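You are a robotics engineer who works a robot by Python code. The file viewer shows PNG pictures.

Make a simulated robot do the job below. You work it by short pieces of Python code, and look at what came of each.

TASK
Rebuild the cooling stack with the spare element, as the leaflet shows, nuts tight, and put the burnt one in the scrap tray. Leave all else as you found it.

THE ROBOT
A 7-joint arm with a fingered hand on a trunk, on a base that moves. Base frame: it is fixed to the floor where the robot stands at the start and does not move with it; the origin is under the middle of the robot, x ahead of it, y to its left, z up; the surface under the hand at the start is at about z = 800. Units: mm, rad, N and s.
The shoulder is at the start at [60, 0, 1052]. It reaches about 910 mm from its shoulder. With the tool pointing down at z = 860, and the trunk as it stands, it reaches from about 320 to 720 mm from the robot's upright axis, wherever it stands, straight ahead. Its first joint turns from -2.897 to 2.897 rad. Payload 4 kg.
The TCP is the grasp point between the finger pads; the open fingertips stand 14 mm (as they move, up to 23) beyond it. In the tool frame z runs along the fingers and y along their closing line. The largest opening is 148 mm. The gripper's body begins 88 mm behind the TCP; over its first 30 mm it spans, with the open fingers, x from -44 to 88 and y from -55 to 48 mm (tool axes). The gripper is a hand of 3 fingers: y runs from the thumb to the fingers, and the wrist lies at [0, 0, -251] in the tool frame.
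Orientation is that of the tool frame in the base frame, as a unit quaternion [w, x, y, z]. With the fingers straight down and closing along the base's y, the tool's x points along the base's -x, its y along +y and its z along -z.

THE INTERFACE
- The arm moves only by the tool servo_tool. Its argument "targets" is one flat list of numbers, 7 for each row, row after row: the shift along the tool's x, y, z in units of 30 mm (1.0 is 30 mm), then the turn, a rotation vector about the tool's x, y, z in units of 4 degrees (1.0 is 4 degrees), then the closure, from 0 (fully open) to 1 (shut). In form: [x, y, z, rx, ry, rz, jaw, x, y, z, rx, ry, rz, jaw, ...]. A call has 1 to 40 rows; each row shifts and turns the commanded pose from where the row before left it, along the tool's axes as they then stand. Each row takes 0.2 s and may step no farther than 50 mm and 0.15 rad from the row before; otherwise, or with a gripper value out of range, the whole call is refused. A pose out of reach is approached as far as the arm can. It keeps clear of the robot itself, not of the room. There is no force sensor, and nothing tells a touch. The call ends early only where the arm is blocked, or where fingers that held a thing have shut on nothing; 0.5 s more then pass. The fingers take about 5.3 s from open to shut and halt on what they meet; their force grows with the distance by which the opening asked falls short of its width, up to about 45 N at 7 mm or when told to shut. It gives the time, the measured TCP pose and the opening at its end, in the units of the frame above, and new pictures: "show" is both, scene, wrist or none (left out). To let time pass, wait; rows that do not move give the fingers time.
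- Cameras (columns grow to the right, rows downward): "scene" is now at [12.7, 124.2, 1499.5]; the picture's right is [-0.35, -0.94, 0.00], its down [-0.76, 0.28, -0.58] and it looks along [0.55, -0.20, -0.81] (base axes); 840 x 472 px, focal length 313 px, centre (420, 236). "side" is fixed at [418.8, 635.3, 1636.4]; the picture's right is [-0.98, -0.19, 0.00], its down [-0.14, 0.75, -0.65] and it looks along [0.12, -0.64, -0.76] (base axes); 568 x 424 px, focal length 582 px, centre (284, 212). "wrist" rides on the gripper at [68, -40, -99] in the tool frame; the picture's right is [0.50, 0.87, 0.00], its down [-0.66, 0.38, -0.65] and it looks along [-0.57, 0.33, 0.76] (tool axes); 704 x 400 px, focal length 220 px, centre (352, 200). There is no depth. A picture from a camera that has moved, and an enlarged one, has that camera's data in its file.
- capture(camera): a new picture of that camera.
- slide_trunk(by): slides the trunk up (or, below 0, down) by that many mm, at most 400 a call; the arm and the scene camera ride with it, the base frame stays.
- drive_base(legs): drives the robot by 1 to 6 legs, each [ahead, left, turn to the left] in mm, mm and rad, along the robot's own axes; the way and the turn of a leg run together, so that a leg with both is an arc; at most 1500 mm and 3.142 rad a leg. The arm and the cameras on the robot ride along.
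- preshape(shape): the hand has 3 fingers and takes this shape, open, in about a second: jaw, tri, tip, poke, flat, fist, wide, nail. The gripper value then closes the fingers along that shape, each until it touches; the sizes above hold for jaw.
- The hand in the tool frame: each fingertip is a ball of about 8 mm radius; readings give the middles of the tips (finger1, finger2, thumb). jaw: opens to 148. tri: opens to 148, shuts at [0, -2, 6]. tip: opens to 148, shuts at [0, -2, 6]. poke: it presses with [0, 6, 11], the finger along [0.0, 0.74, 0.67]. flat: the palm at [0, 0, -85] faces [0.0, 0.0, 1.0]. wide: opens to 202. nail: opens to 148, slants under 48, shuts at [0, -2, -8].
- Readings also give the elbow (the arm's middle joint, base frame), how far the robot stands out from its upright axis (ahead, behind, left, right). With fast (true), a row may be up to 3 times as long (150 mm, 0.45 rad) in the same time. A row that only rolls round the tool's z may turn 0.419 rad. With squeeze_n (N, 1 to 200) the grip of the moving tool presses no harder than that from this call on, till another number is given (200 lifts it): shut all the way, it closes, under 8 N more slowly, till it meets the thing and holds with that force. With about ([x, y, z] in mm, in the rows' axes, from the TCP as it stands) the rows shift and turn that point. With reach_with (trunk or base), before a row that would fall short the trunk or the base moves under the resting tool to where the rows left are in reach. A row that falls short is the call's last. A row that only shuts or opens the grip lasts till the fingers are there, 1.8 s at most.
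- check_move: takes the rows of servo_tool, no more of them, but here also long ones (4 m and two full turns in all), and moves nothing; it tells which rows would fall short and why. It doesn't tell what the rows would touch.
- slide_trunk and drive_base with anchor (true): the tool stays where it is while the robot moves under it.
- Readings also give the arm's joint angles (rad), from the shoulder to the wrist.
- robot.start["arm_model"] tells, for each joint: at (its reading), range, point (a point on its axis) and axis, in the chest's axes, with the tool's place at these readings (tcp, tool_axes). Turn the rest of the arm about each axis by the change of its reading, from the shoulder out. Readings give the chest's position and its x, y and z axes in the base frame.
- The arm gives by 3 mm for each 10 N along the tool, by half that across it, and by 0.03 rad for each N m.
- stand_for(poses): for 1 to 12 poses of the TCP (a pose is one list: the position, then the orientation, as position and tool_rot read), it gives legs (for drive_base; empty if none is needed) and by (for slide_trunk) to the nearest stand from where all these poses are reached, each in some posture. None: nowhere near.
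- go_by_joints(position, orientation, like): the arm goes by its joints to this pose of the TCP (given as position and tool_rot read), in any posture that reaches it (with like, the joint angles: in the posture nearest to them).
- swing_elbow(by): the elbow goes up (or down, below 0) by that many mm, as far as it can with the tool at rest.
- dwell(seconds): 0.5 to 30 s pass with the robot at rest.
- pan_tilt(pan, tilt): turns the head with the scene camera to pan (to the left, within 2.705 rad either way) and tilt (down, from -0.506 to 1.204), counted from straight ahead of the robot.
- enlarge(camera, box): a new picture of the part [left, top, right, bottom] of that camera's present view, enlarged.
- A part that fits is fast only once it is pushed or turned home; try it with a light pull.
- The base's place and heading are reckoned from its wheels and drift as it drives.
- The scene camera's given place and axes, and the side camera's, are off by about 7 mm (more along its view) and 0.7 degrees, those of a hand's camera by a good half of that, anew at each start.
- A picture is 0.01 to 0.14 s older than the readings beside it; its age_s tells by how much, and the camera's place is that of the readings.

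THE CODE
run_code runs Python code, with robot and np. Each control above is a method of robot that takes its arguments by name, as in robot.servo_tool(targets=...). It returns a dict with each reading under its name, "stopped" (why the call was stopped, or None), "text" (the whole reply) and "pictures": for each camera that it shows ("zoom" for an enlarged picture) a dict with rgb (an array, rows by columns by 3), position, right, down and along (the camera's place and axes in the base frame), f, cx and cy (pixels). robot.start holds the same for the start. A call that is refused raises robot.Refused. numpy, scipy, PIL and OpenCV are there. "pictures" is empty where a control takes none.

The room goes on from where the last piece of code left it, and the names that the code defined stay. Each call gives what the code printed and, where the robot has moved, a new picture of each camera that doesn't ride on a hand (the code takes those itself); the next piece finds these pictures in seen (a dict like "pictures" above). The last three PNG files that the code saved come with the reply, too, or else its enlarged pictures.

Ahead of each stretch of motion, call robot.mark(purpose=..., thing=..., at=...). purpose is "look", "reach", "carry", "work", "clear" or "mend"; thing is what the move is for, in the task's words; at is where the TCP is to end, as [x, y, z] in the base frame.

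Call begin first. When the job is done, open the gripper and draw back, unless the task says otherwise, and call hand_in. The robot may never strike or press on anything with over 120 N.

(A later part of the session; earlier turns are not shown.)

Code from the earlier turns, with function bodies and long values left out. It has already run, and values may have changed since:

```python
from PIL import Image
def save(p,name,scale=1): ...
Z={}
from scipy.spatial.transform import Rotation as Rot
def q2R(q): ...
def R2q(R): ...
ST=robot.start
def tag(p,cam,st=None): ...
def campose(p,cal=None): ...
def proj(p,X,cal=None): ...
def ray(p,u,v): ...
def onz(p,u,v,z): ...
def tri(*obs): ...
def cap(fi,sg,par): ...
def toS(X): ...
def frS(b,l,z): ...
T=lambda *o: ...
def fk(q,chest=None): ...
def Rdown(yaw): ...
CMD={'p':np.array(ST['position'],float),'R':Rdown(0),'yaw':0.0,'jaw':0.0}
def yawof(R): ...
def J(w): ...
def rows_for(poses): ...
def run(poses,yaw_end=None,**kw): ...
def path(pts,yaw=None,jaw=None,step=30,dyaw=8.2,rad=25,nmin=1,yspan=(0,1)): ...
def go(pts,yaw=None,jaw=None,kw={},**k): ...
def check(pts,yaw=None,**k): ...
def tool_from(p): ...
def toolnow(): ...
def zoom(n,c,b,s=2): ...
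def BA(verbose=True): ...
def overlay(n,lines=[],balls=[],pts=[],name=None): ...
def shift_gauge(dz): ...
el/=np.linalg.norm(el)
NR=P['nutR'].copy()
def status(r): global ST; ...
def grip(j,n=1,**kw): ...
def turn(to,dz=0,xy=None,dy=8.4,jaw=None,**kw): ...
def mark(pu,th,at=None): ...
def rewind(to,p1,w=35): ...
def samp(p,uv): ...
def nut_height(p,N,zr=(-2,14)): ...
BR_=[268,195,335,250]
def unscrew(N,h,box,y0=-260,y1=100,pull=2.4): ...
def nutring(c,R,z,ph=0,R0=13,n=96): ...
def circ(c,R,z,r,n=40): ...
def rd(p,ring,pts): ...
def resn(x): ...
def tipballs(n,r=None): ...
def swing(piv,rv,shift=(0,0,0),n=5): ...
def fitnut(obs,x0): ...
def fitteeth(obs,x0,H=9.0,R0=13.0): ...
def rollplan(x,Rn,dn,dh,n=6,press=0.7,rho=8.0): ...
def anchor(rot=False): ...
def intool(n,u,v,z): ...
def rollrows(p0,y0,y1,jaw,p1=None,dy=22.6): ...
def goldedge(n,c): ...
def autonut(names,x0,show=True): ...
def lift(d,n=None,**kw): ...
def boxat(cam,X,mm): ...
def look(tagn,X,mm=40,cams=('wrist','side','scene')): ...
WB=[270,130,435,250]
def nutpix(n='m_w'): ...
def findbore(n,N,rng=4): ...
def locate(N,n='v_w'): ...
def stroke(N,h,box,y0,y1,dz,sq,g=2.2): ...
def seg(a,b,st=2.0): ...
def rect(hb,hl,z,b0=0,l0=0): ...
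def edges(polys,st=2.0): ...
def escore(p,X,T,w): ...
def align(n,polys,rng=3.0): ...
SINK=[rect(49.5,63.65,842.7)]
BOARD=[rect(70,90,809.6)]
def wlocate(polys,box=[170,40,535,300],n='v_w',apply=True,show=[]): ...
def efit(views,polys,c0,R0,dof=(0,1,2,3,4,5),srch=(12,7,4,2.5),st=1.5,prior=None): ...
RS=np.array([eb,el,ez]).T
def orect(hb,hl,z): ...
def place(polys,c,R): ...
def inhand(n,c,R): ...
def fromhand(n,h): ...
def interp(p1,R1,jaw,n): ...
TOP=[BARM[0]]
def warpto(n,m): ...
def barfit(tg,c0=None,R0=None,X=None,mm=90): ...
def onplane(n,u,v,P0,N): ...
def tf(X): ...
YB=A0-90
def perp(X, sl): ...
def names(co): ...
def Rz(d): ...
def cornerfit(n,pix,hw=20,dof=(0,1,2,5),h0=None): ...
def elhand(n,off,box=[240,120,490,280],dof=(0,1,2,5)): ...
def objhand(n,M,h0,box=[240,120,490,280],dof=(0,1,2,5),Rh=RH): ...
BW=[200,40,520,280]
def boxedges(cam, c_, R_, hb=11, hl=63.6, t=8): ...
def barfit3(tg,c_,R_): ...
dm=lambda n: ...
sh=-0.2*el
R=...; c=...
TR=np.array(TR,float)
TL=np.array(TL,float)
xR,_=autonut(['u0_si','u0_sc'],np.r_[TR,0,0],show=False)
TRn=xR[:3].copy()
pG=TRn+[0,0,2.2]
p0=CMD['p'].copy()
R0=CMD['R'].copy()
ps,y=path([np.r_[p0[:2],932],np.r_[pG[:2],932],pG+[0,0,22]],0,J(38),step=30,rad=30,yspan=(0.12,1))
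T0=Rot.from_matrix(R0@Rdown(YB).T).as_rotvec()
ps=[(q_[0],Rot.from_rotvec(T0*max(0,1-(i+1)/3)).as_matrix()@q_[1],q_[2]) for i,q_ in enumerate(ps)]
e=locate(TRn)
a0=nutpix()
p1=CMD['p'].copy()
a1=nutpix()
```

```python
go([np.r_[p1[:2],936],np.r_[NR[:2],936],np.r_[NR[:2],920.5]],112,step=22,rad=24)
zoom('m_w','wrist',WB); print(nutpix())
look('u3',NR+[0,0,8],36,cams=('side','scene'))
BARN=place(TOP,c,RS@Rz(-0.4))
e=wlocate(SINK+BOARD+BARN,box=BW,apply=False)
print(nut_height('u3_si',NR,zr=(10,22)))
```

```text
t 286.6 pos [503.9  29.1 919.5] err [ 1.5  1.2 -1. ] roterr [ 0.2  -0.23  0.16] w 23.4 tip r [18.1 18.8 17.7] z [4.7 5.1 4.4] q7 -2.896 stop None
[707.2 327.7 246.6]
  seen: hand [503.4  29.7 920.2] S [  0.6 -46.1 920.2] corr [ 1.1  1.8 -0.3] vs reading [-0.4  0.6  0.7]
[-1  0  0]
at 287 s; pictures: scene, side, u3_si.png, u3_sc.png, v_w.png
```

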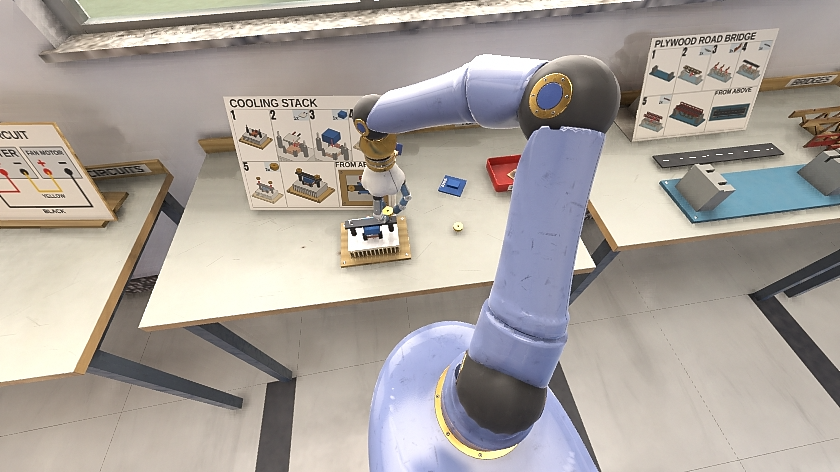

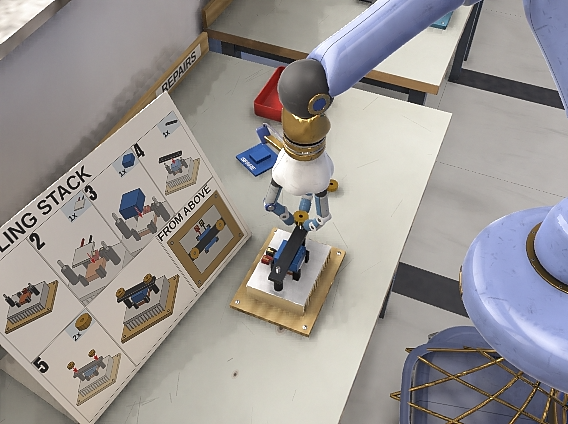

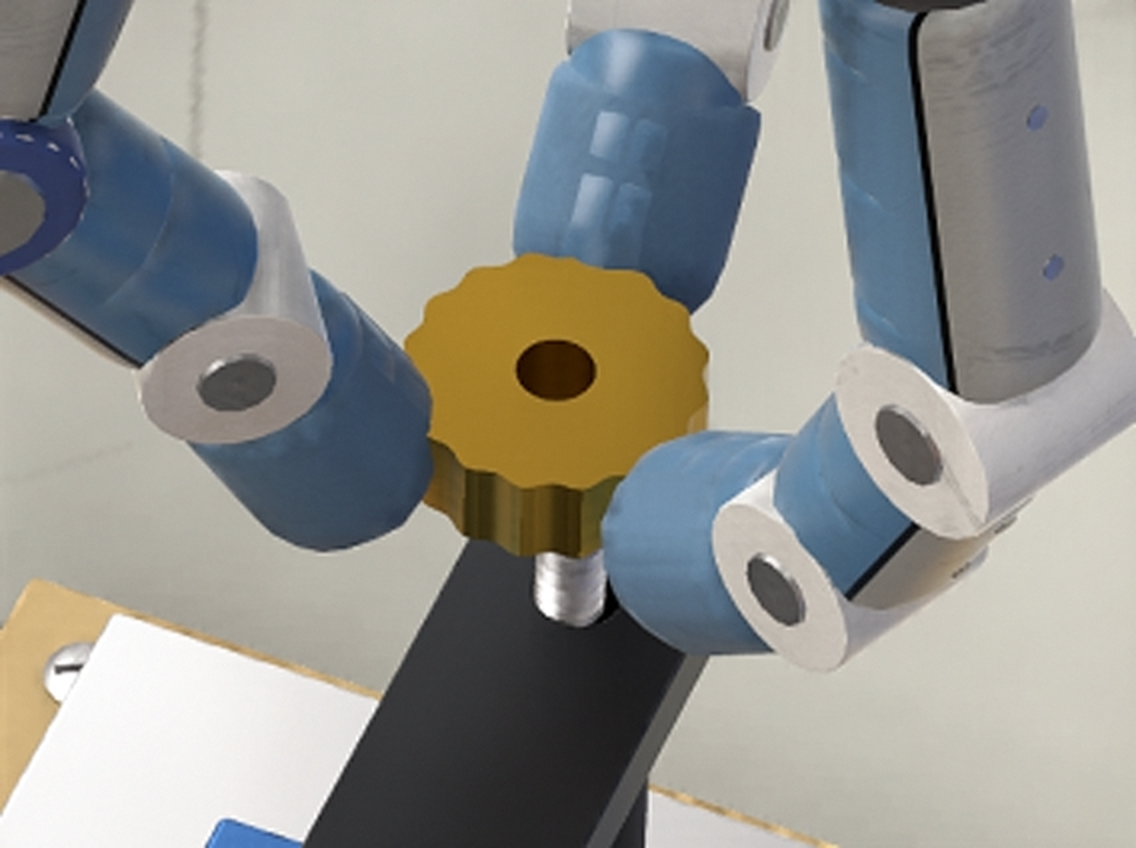

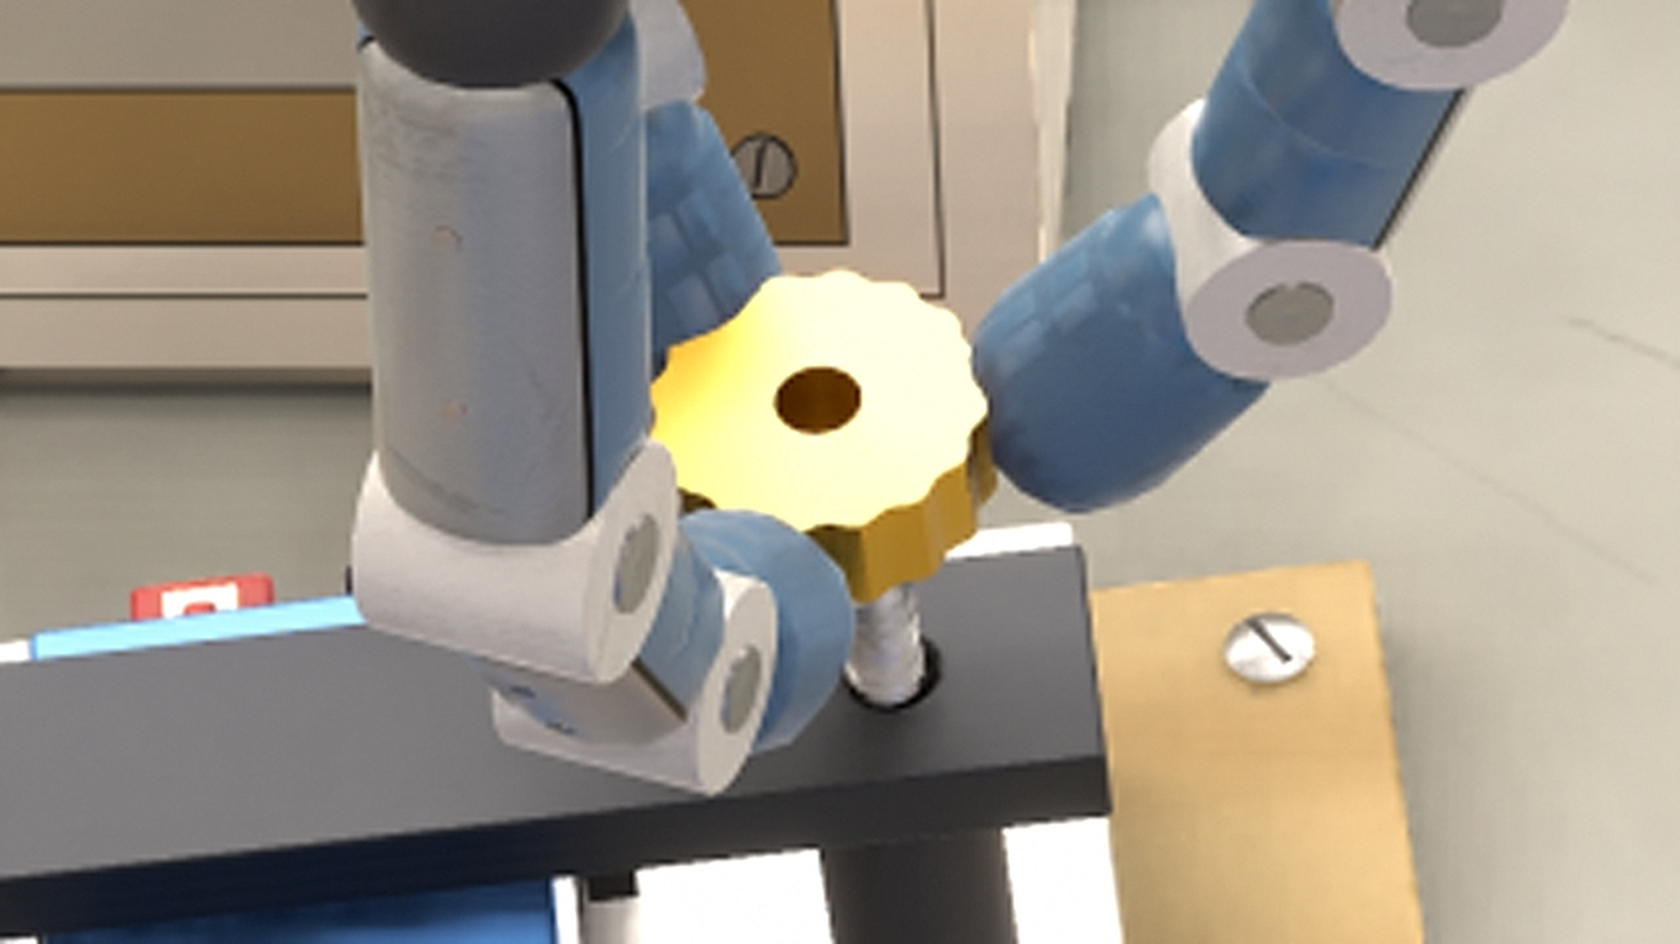

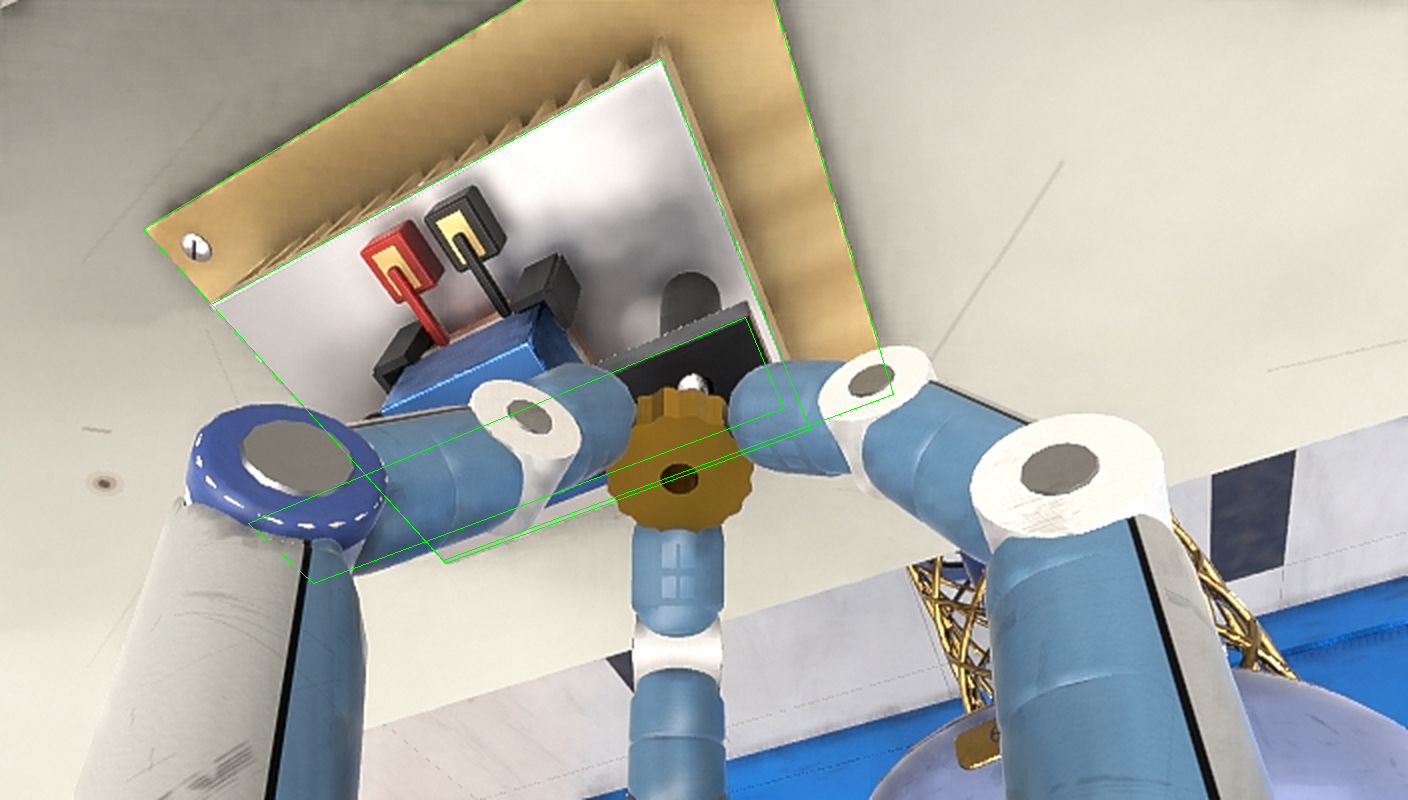

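```python
def borepix(n,X,rng=3.5):
    q=Z[n]; a=np.linspace(0,2*np.pi,48,endpoint=False); ring=np.stack([np.cos(a),np.sin(a),0*a],1); best=(-1e9,None); c0=np.array(X,float)
    for r_,st in ((rng,0.25),(0.3,0.05)):
        g=np.arange(-r_,r_+1e-6,st)
        for dx in g:
            for dy in g:
                c_=c0+[dx,dy,0]; o=samp(q,proj(q,c_+3.7*ring)); i=samp(q,proj(q,c_+2.9*ring)); sc=np.clip((o-i).sum(1),-150,250).mean()
                if sc>best[0]: best=(sc,c_)
        c0=best[1]
    return proj(q,best[1]),best[0]
def bore3(tg,X):
    look(tg,X,36,cams=('side','scene')); (a,sa),(b,sb)=borepix(tg+'_si',X),borepix(tg+'_sc',X)
    Y,er=tri((tg+'_si',*a),(tg+'_sc',*b)); print('  bore',Y.round(2),'S',toS(Y),er,round(sa),round(sb)); return Y
print(tri(('u3_si',556,370),('u3_sc',818,400)),tri(('u3_si',570,602),('u3_sc',889,676)),NR)
Y=bore3('u3',NR+[0,0,16.5])
d=np.r_[(NR-Y)[:2],914.0-Y[2]]; print(d)
p0=CMD['p'].copy(); run([(p0+d*[t,t,u],CMD['R'],CMD['jaw']) for t,u in ((0.7,0.4),(1,0.8),(1,1))])
Y=bore3('u4',NR+[0,0,12.2])
```

```text
(array([504.081,  29.74 , 918.765]), [0.03, 0.03]) (array([502.403,  27.746, 886.017]), [0.03, 0.03]) [502.394  27.907 901.791]
  bore [504.06  29.63 918.53] S [  1.2 -46.  918.5] [0.11, 0.11] 250 250
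[-1.669 -1.721 -4.526]
t 287.7 pos [502.1  27.8 916.3] err [1.3 1.7 0.3] roterr [ 0.17 -0.15 -0.09] w 23.4 tip r [18.1 18.8 17.7] z [4.7 5.1 4.4] q7 -2.89 stop None
  bore [502.13  26.97 914.54] S [ -0.1 -49.  914.5] [0.05, 0.05] 250 250
at 288 s; pictures: scene, side, u3_sc.png, u4_si.png, u4_sc.png
```

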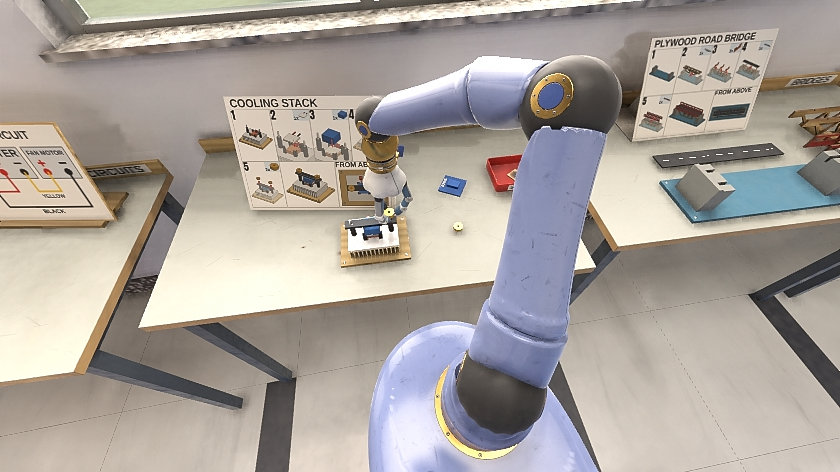

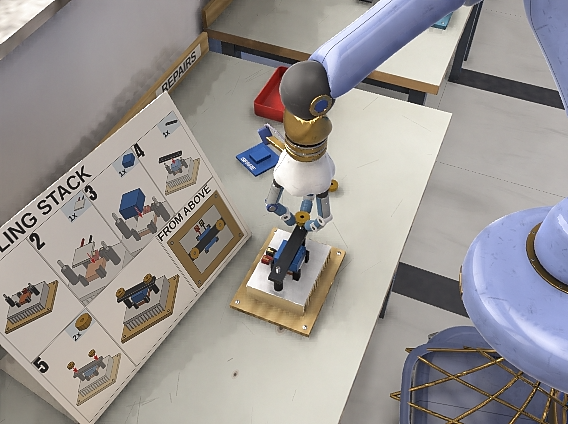

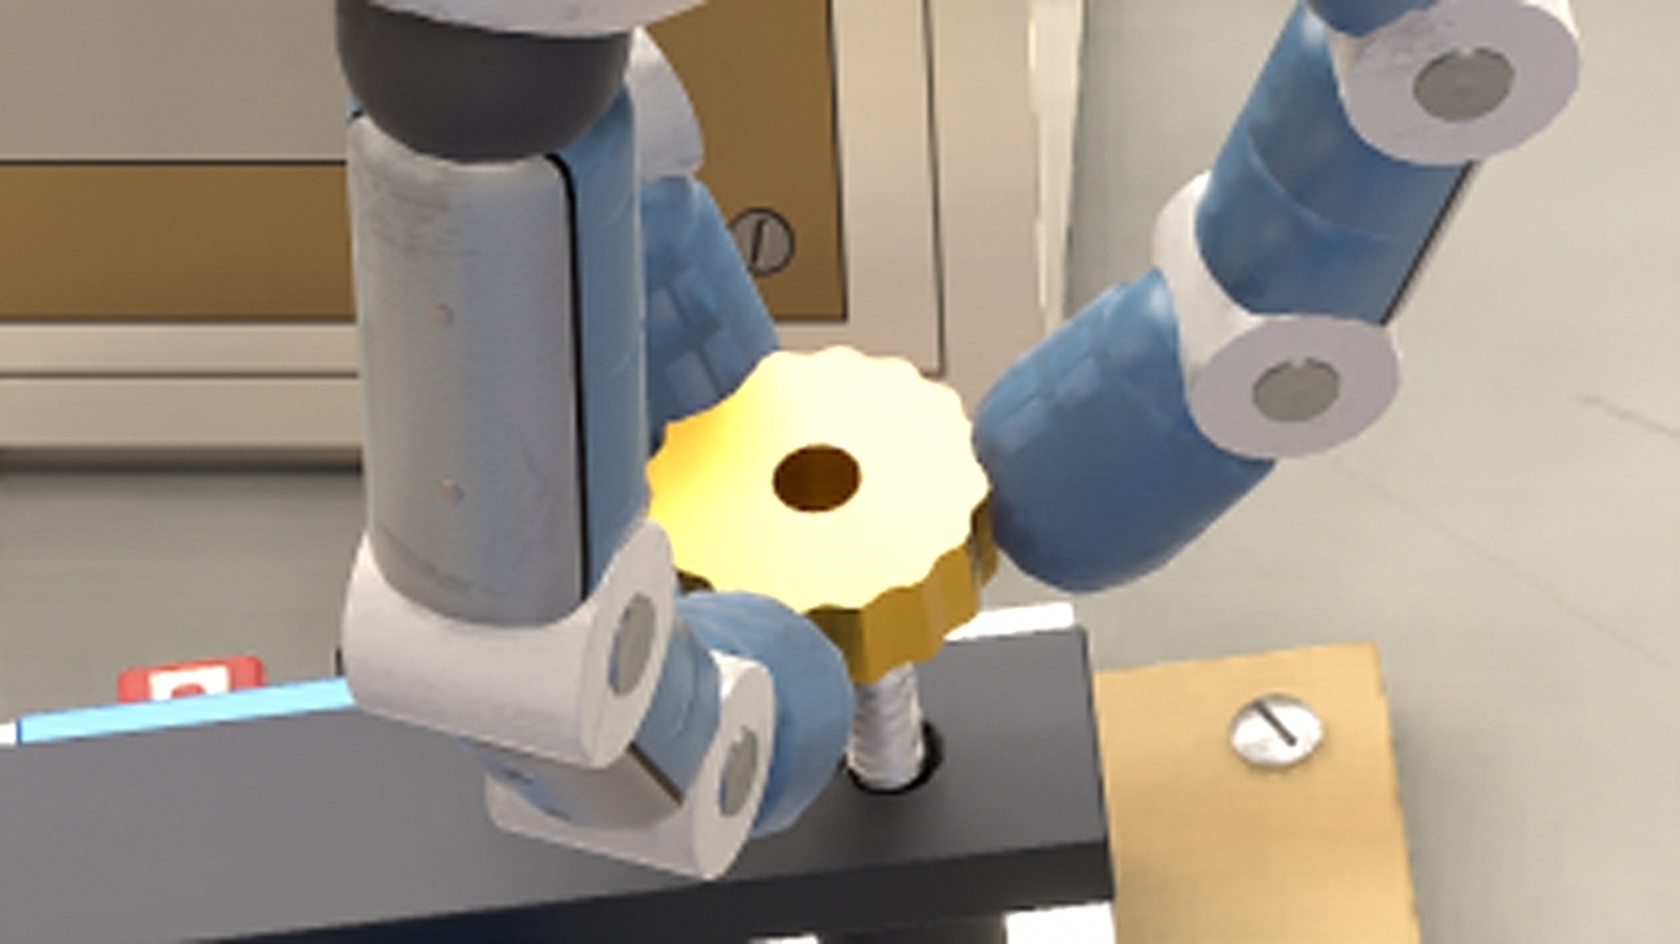

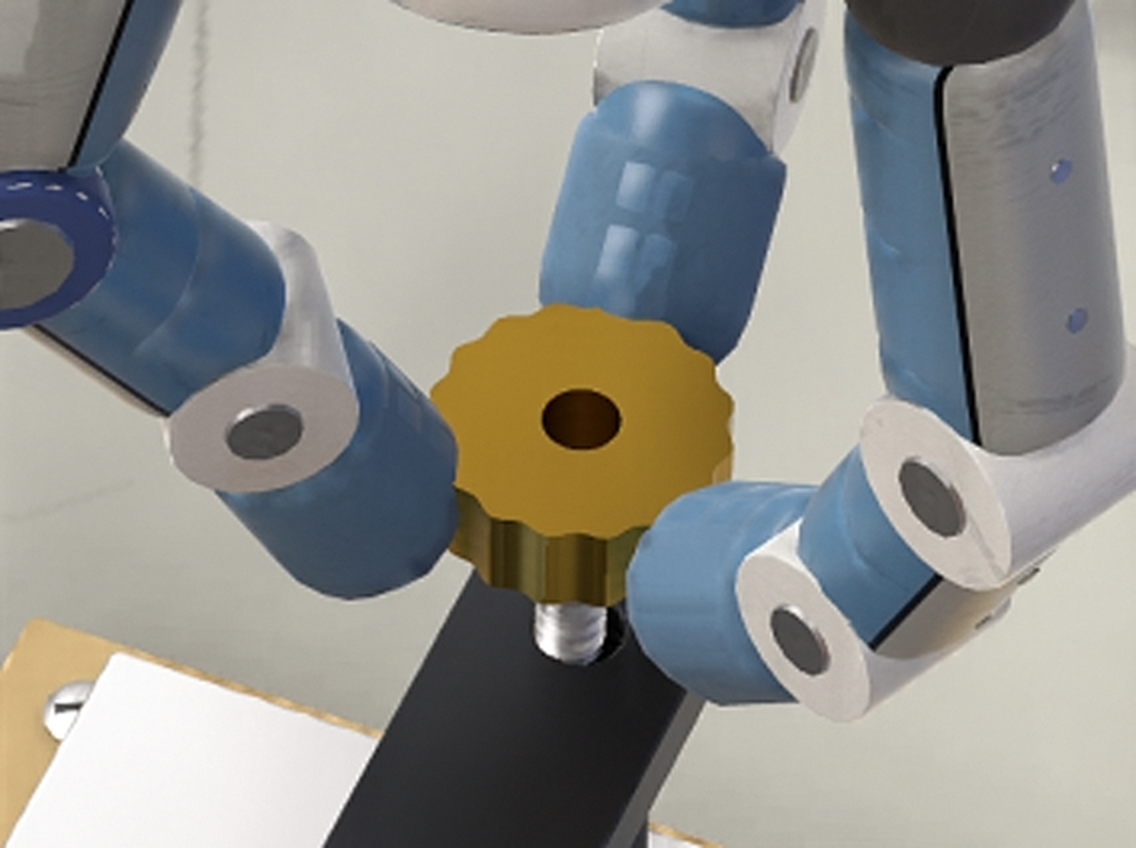

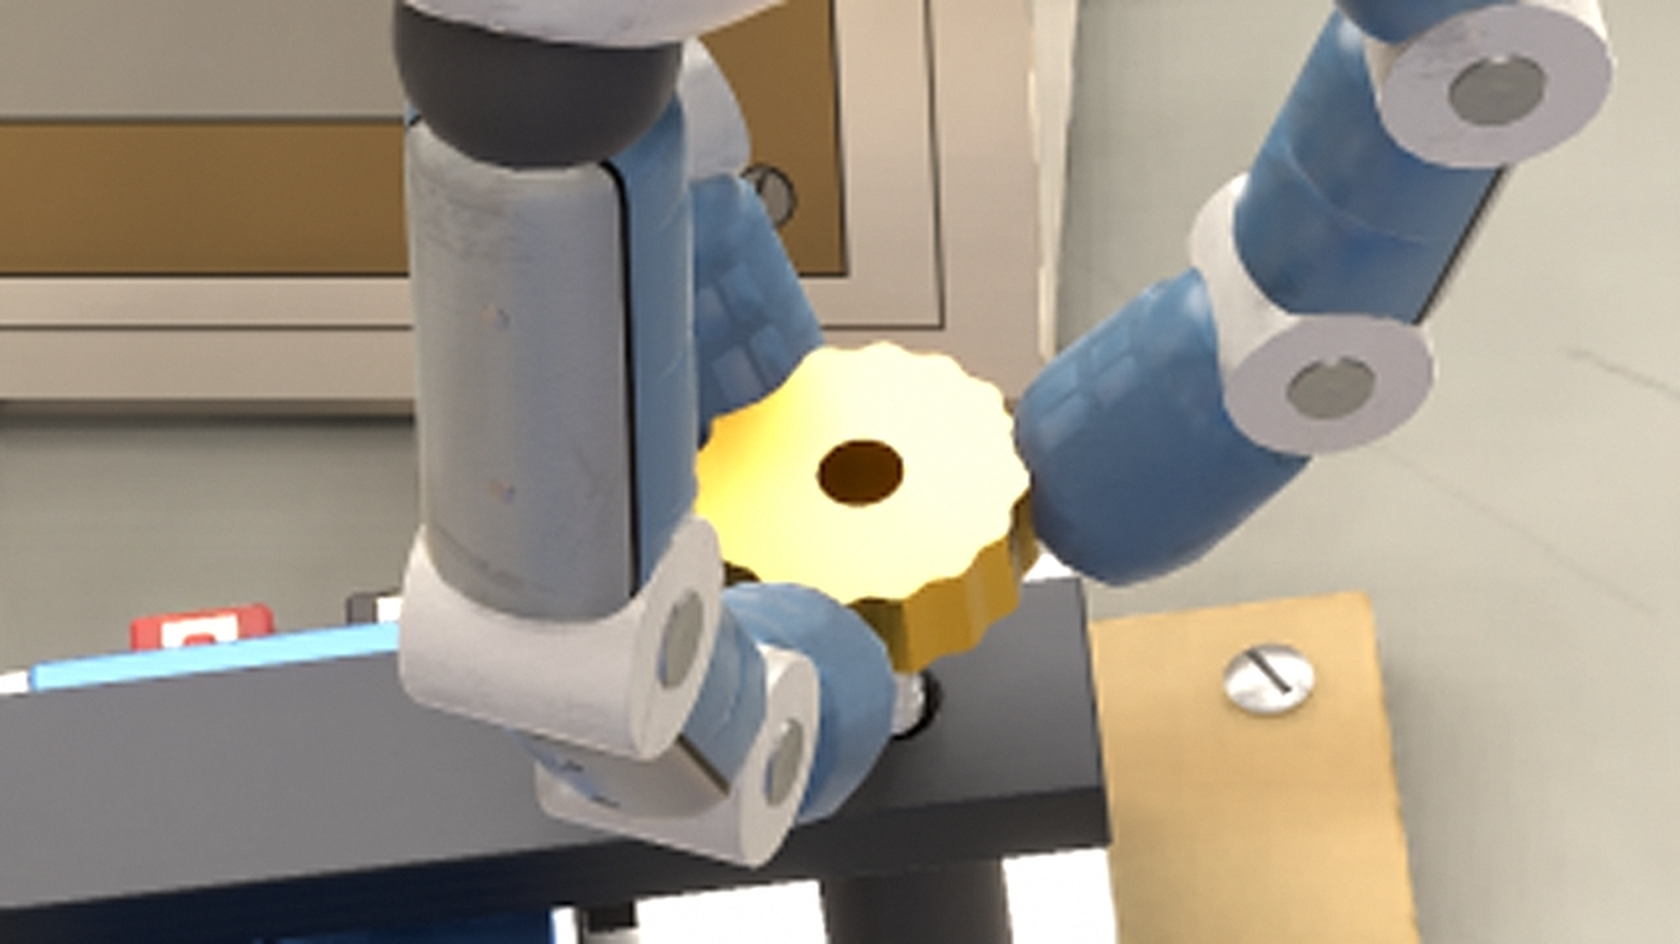

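```python
d=np.r_[0.75*(NR-Y)[:2],905.5-Y[2]]
p0=CMD['p'].copy(); run([(p0+d*[t,t,u],CMD['R'],CMD['jaw']) for t,u in ((1,0.05),(1,0.2),(1,0.4),(1,0.62),(1,0.84),(1,1))])
zoom('m_w','wrist',WB); print(nutpix())
Y=bore3('u5',NR+[0,0,4.1]); print(nut_height(zoom('v_si','side',BR_),NR))
Image.open('m_w.png').save('m_w.png'); Image.open('u5_sc.png').save('u5_sc.png')
```

```text
t 289.2 pos [503.2  26.9 907.5] err [2.3 0.  0.5] roterr [ 0.28 -0.16 -0.01] w 23.5 tip r [18.5 18.3 17.7] z [5.5 5.2 4.4] q7 -2.878 stop None
[704.  329.2 248.6]
  bore [502.5   27.53 905.14] S [  0.2 -48.4 905.1] [0.01, 0.01] 227 250
[136.05   3.8    0.  ]
at 289 s; pictures: scene, side, v_si.png, m_w.png, u5_sc.png
```

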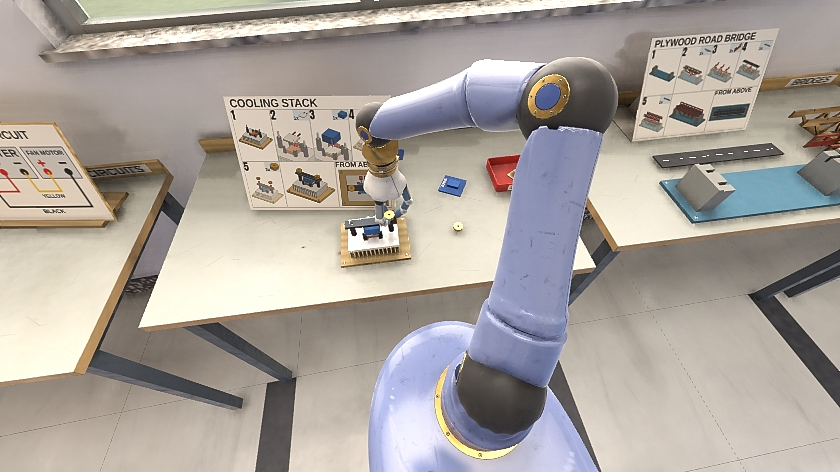

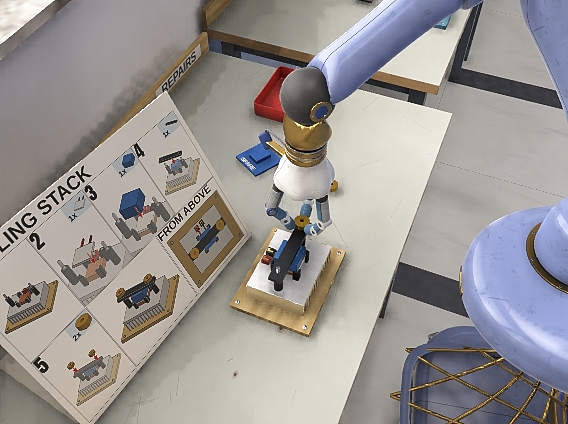

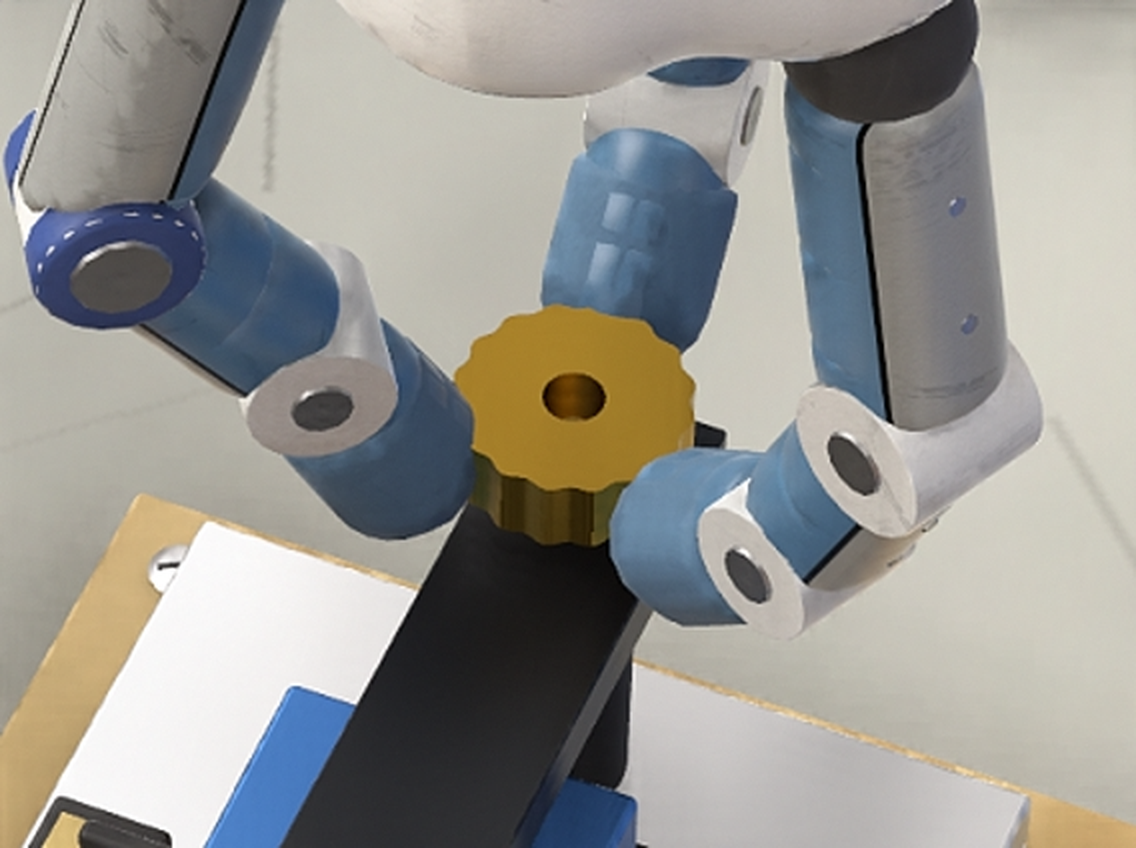

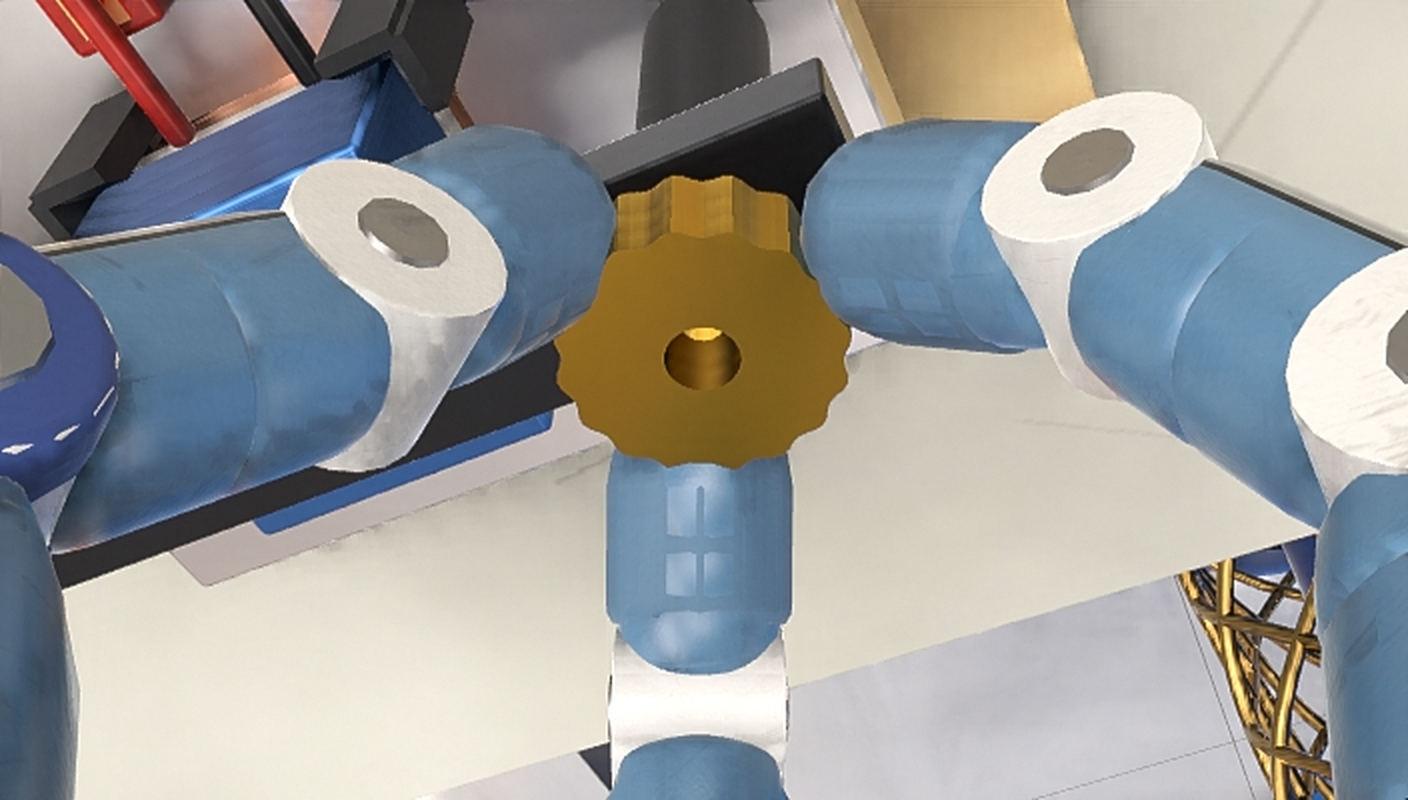

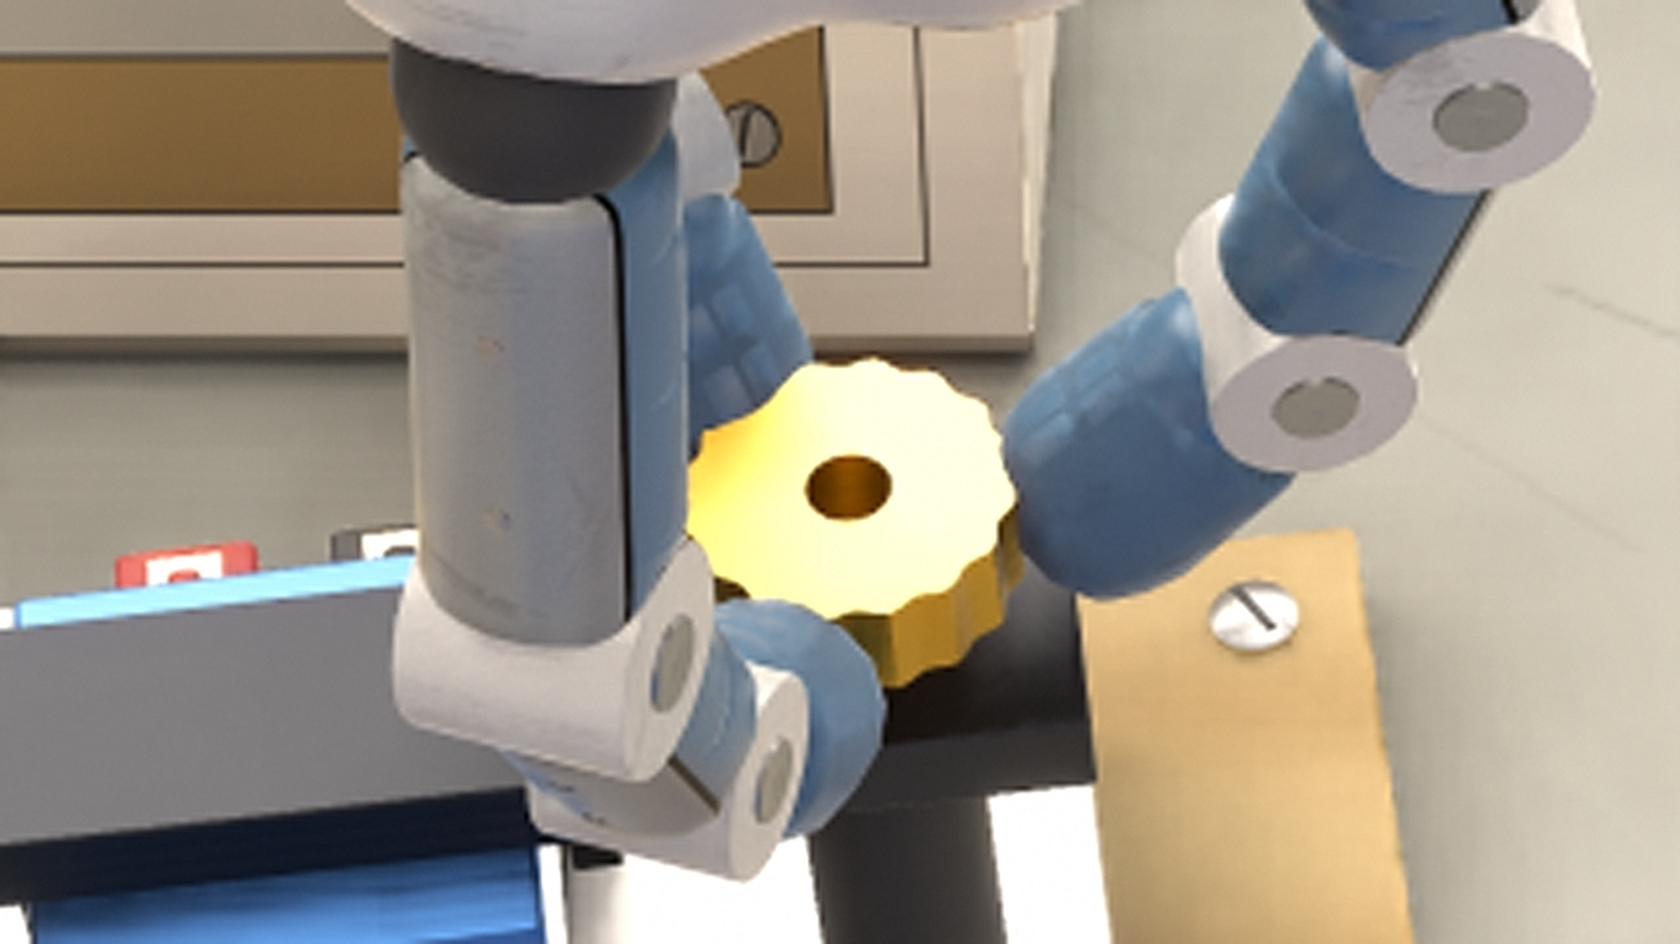

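```python
mark('work','right nut',NR+[0,0,2.6])
def flute(n='m_w'):
    """place of the bore in the wrist picture and the phase of the 16 flutes relative to the hand"""
    q=zoom(n,'wrist',WB); X=q['tcp']-[0,0,2.0]; uv,sc=borepix(n,X); X=onz(n,*uv,X[2])
    a=np.linspace(0,2*np.pi,256,endpoint=False); ring=np.stack([np.cos(a),np.sin(a),0*a],1)@q['Rt'].T
    o=samp(q,proj(q,X+12.5*ring)); i=samp(q,proj(q,X+11.2*ring)); v=-np.minimum(np.abs(o-i).sum(1),80); f=(v*np.exp(16j*a)).mean()
    off=q['Rt'].T@(X-q['tcp']); print('  bore in hand',off[:2].round(1),'base',(X-q['tcp'])[:2].round(1),'flute phase',round(np.degrees(np.angle(f))/16,1),'amp',round(abs(f),1)); return X-q['tcp']
flute()
p0=CMD['p'].copy()
run(rollrows(p0,112,-8,CMD['jaw'],p0-[0,0,0.7],dy=15.1),-8,squeeze_n=12)
off=flute(); print(nut_height(zoom('v_si','side',BR_),NR))
```

```text
bore in hand [-0.8  0. ] base [-0.3  0.7] flute phase 2.2 amp 9.0
t 291.1 pos [502.7  30.1 906.4] err [1.7 3.2 0.2] roterr [ 0.16 -0.59  0.1 ] w 23.7 tip r [18.5 16.4 17.7] z [5.5 5.2 4.4] q7 -1.065 stop None
  bore in hand [-0.8 -0.1] base [ 0.8 -0.2] flute phase 1.5 amp 12.3
[132.38   3.5    0.2 ]
at 291 s; pictures: scene, side, m_w.png, v_si.png
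```

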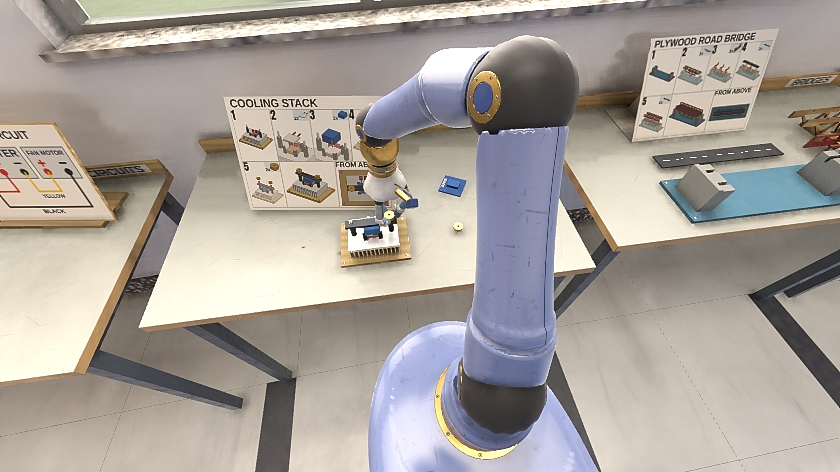

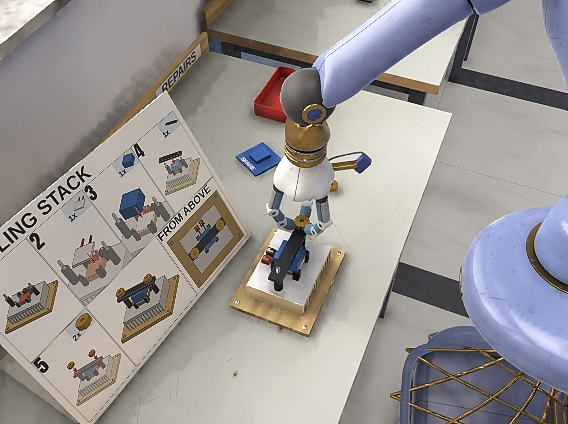

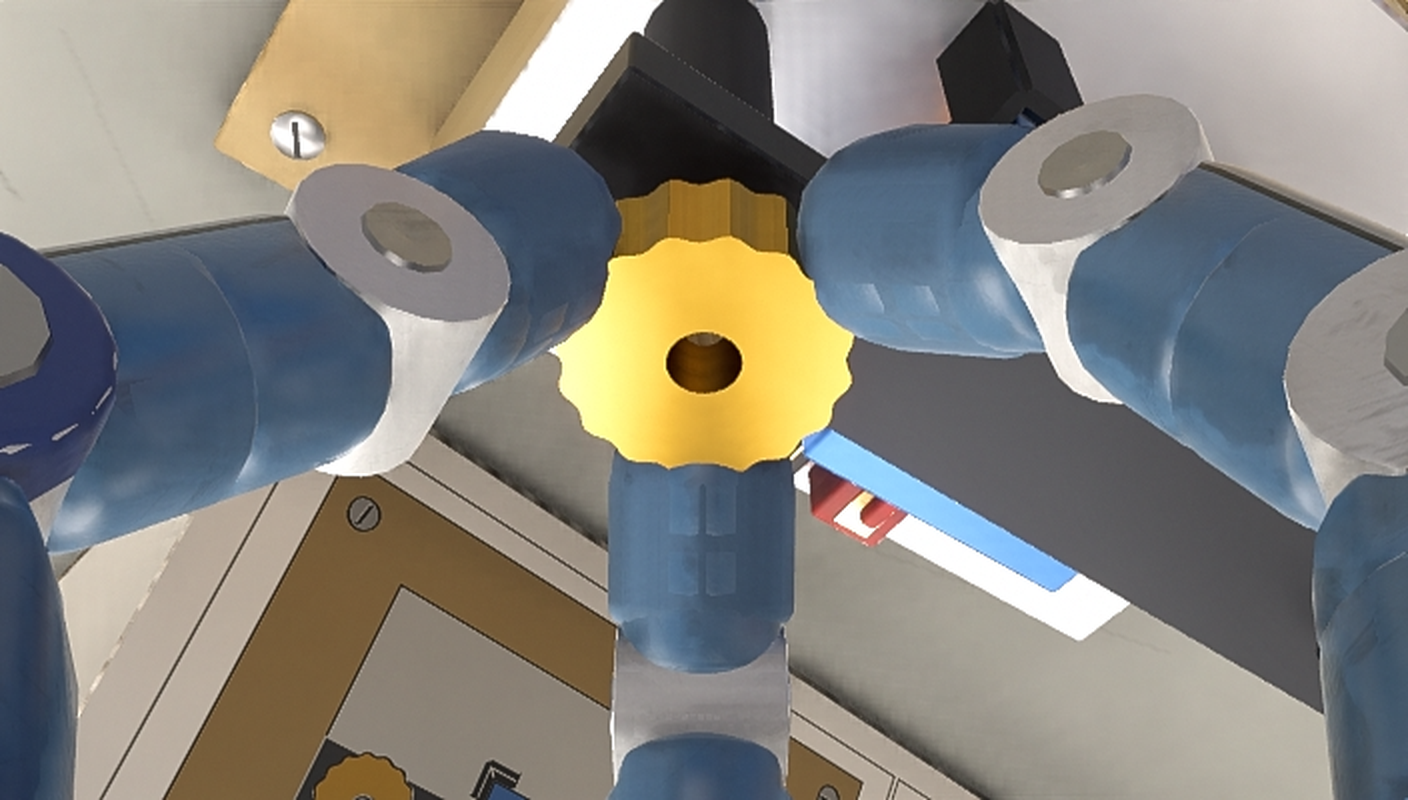

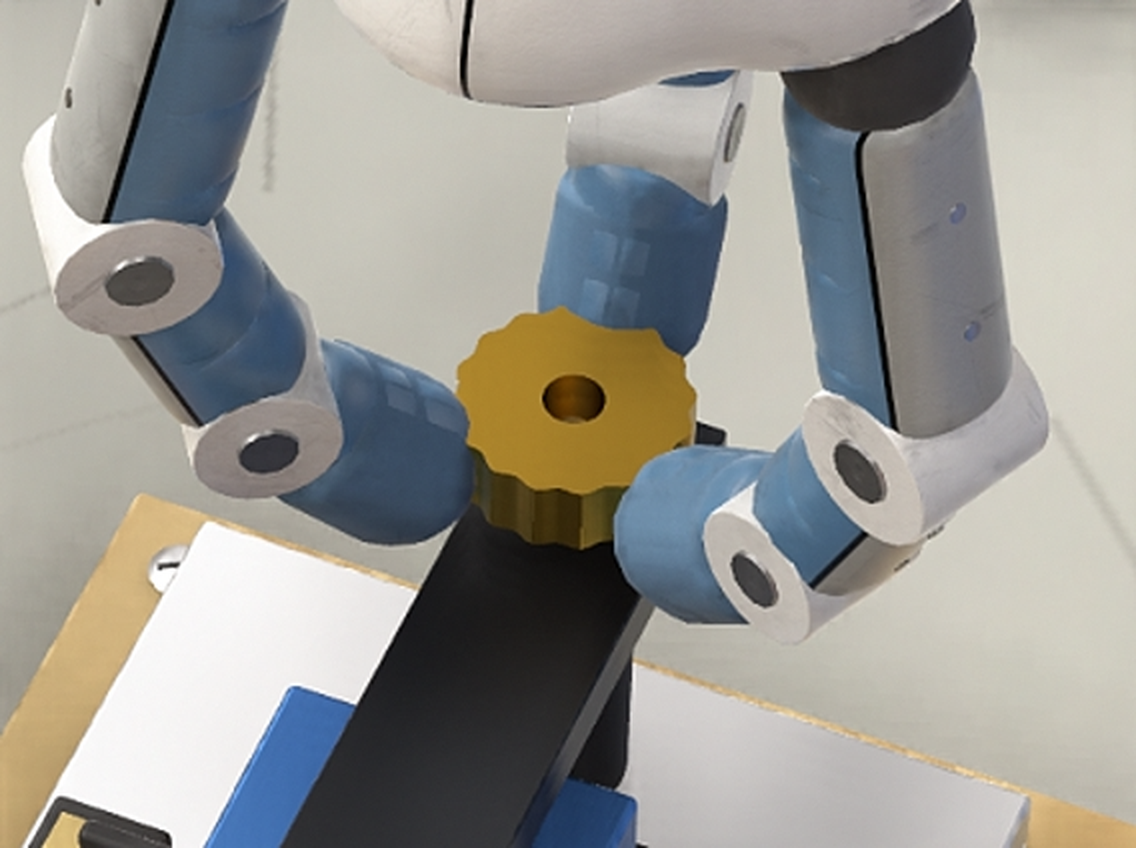

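```python
import inspect
p0=CMD['p'].copy(); p1=p0+[0,0,-0.7]
mark('work','right nut',p1)
run(rollrows(p0,-8,-250,CMD['jaw'],p1),-250)
print(nut_height(zoom('v_si','side',BR_),NR)); flute()
```

```text
t 293.7 pos [501.1  28.4 905.6] err [0.2 1.5 0.1] roterr [ 0.11 -0.14  0.03] w 23.8 tip r [18.5 16.4 17.7] z [5.5 5.2 4.4] q7 2.702 stop None
[126.74   2.75   0.  ]
  bore in hand [-0.8 -0.3] base [0.  0.8] flute phase 1.1 amp 9.6
at 294 s; pictures: scene, side, v_si.png, m_w.png
```

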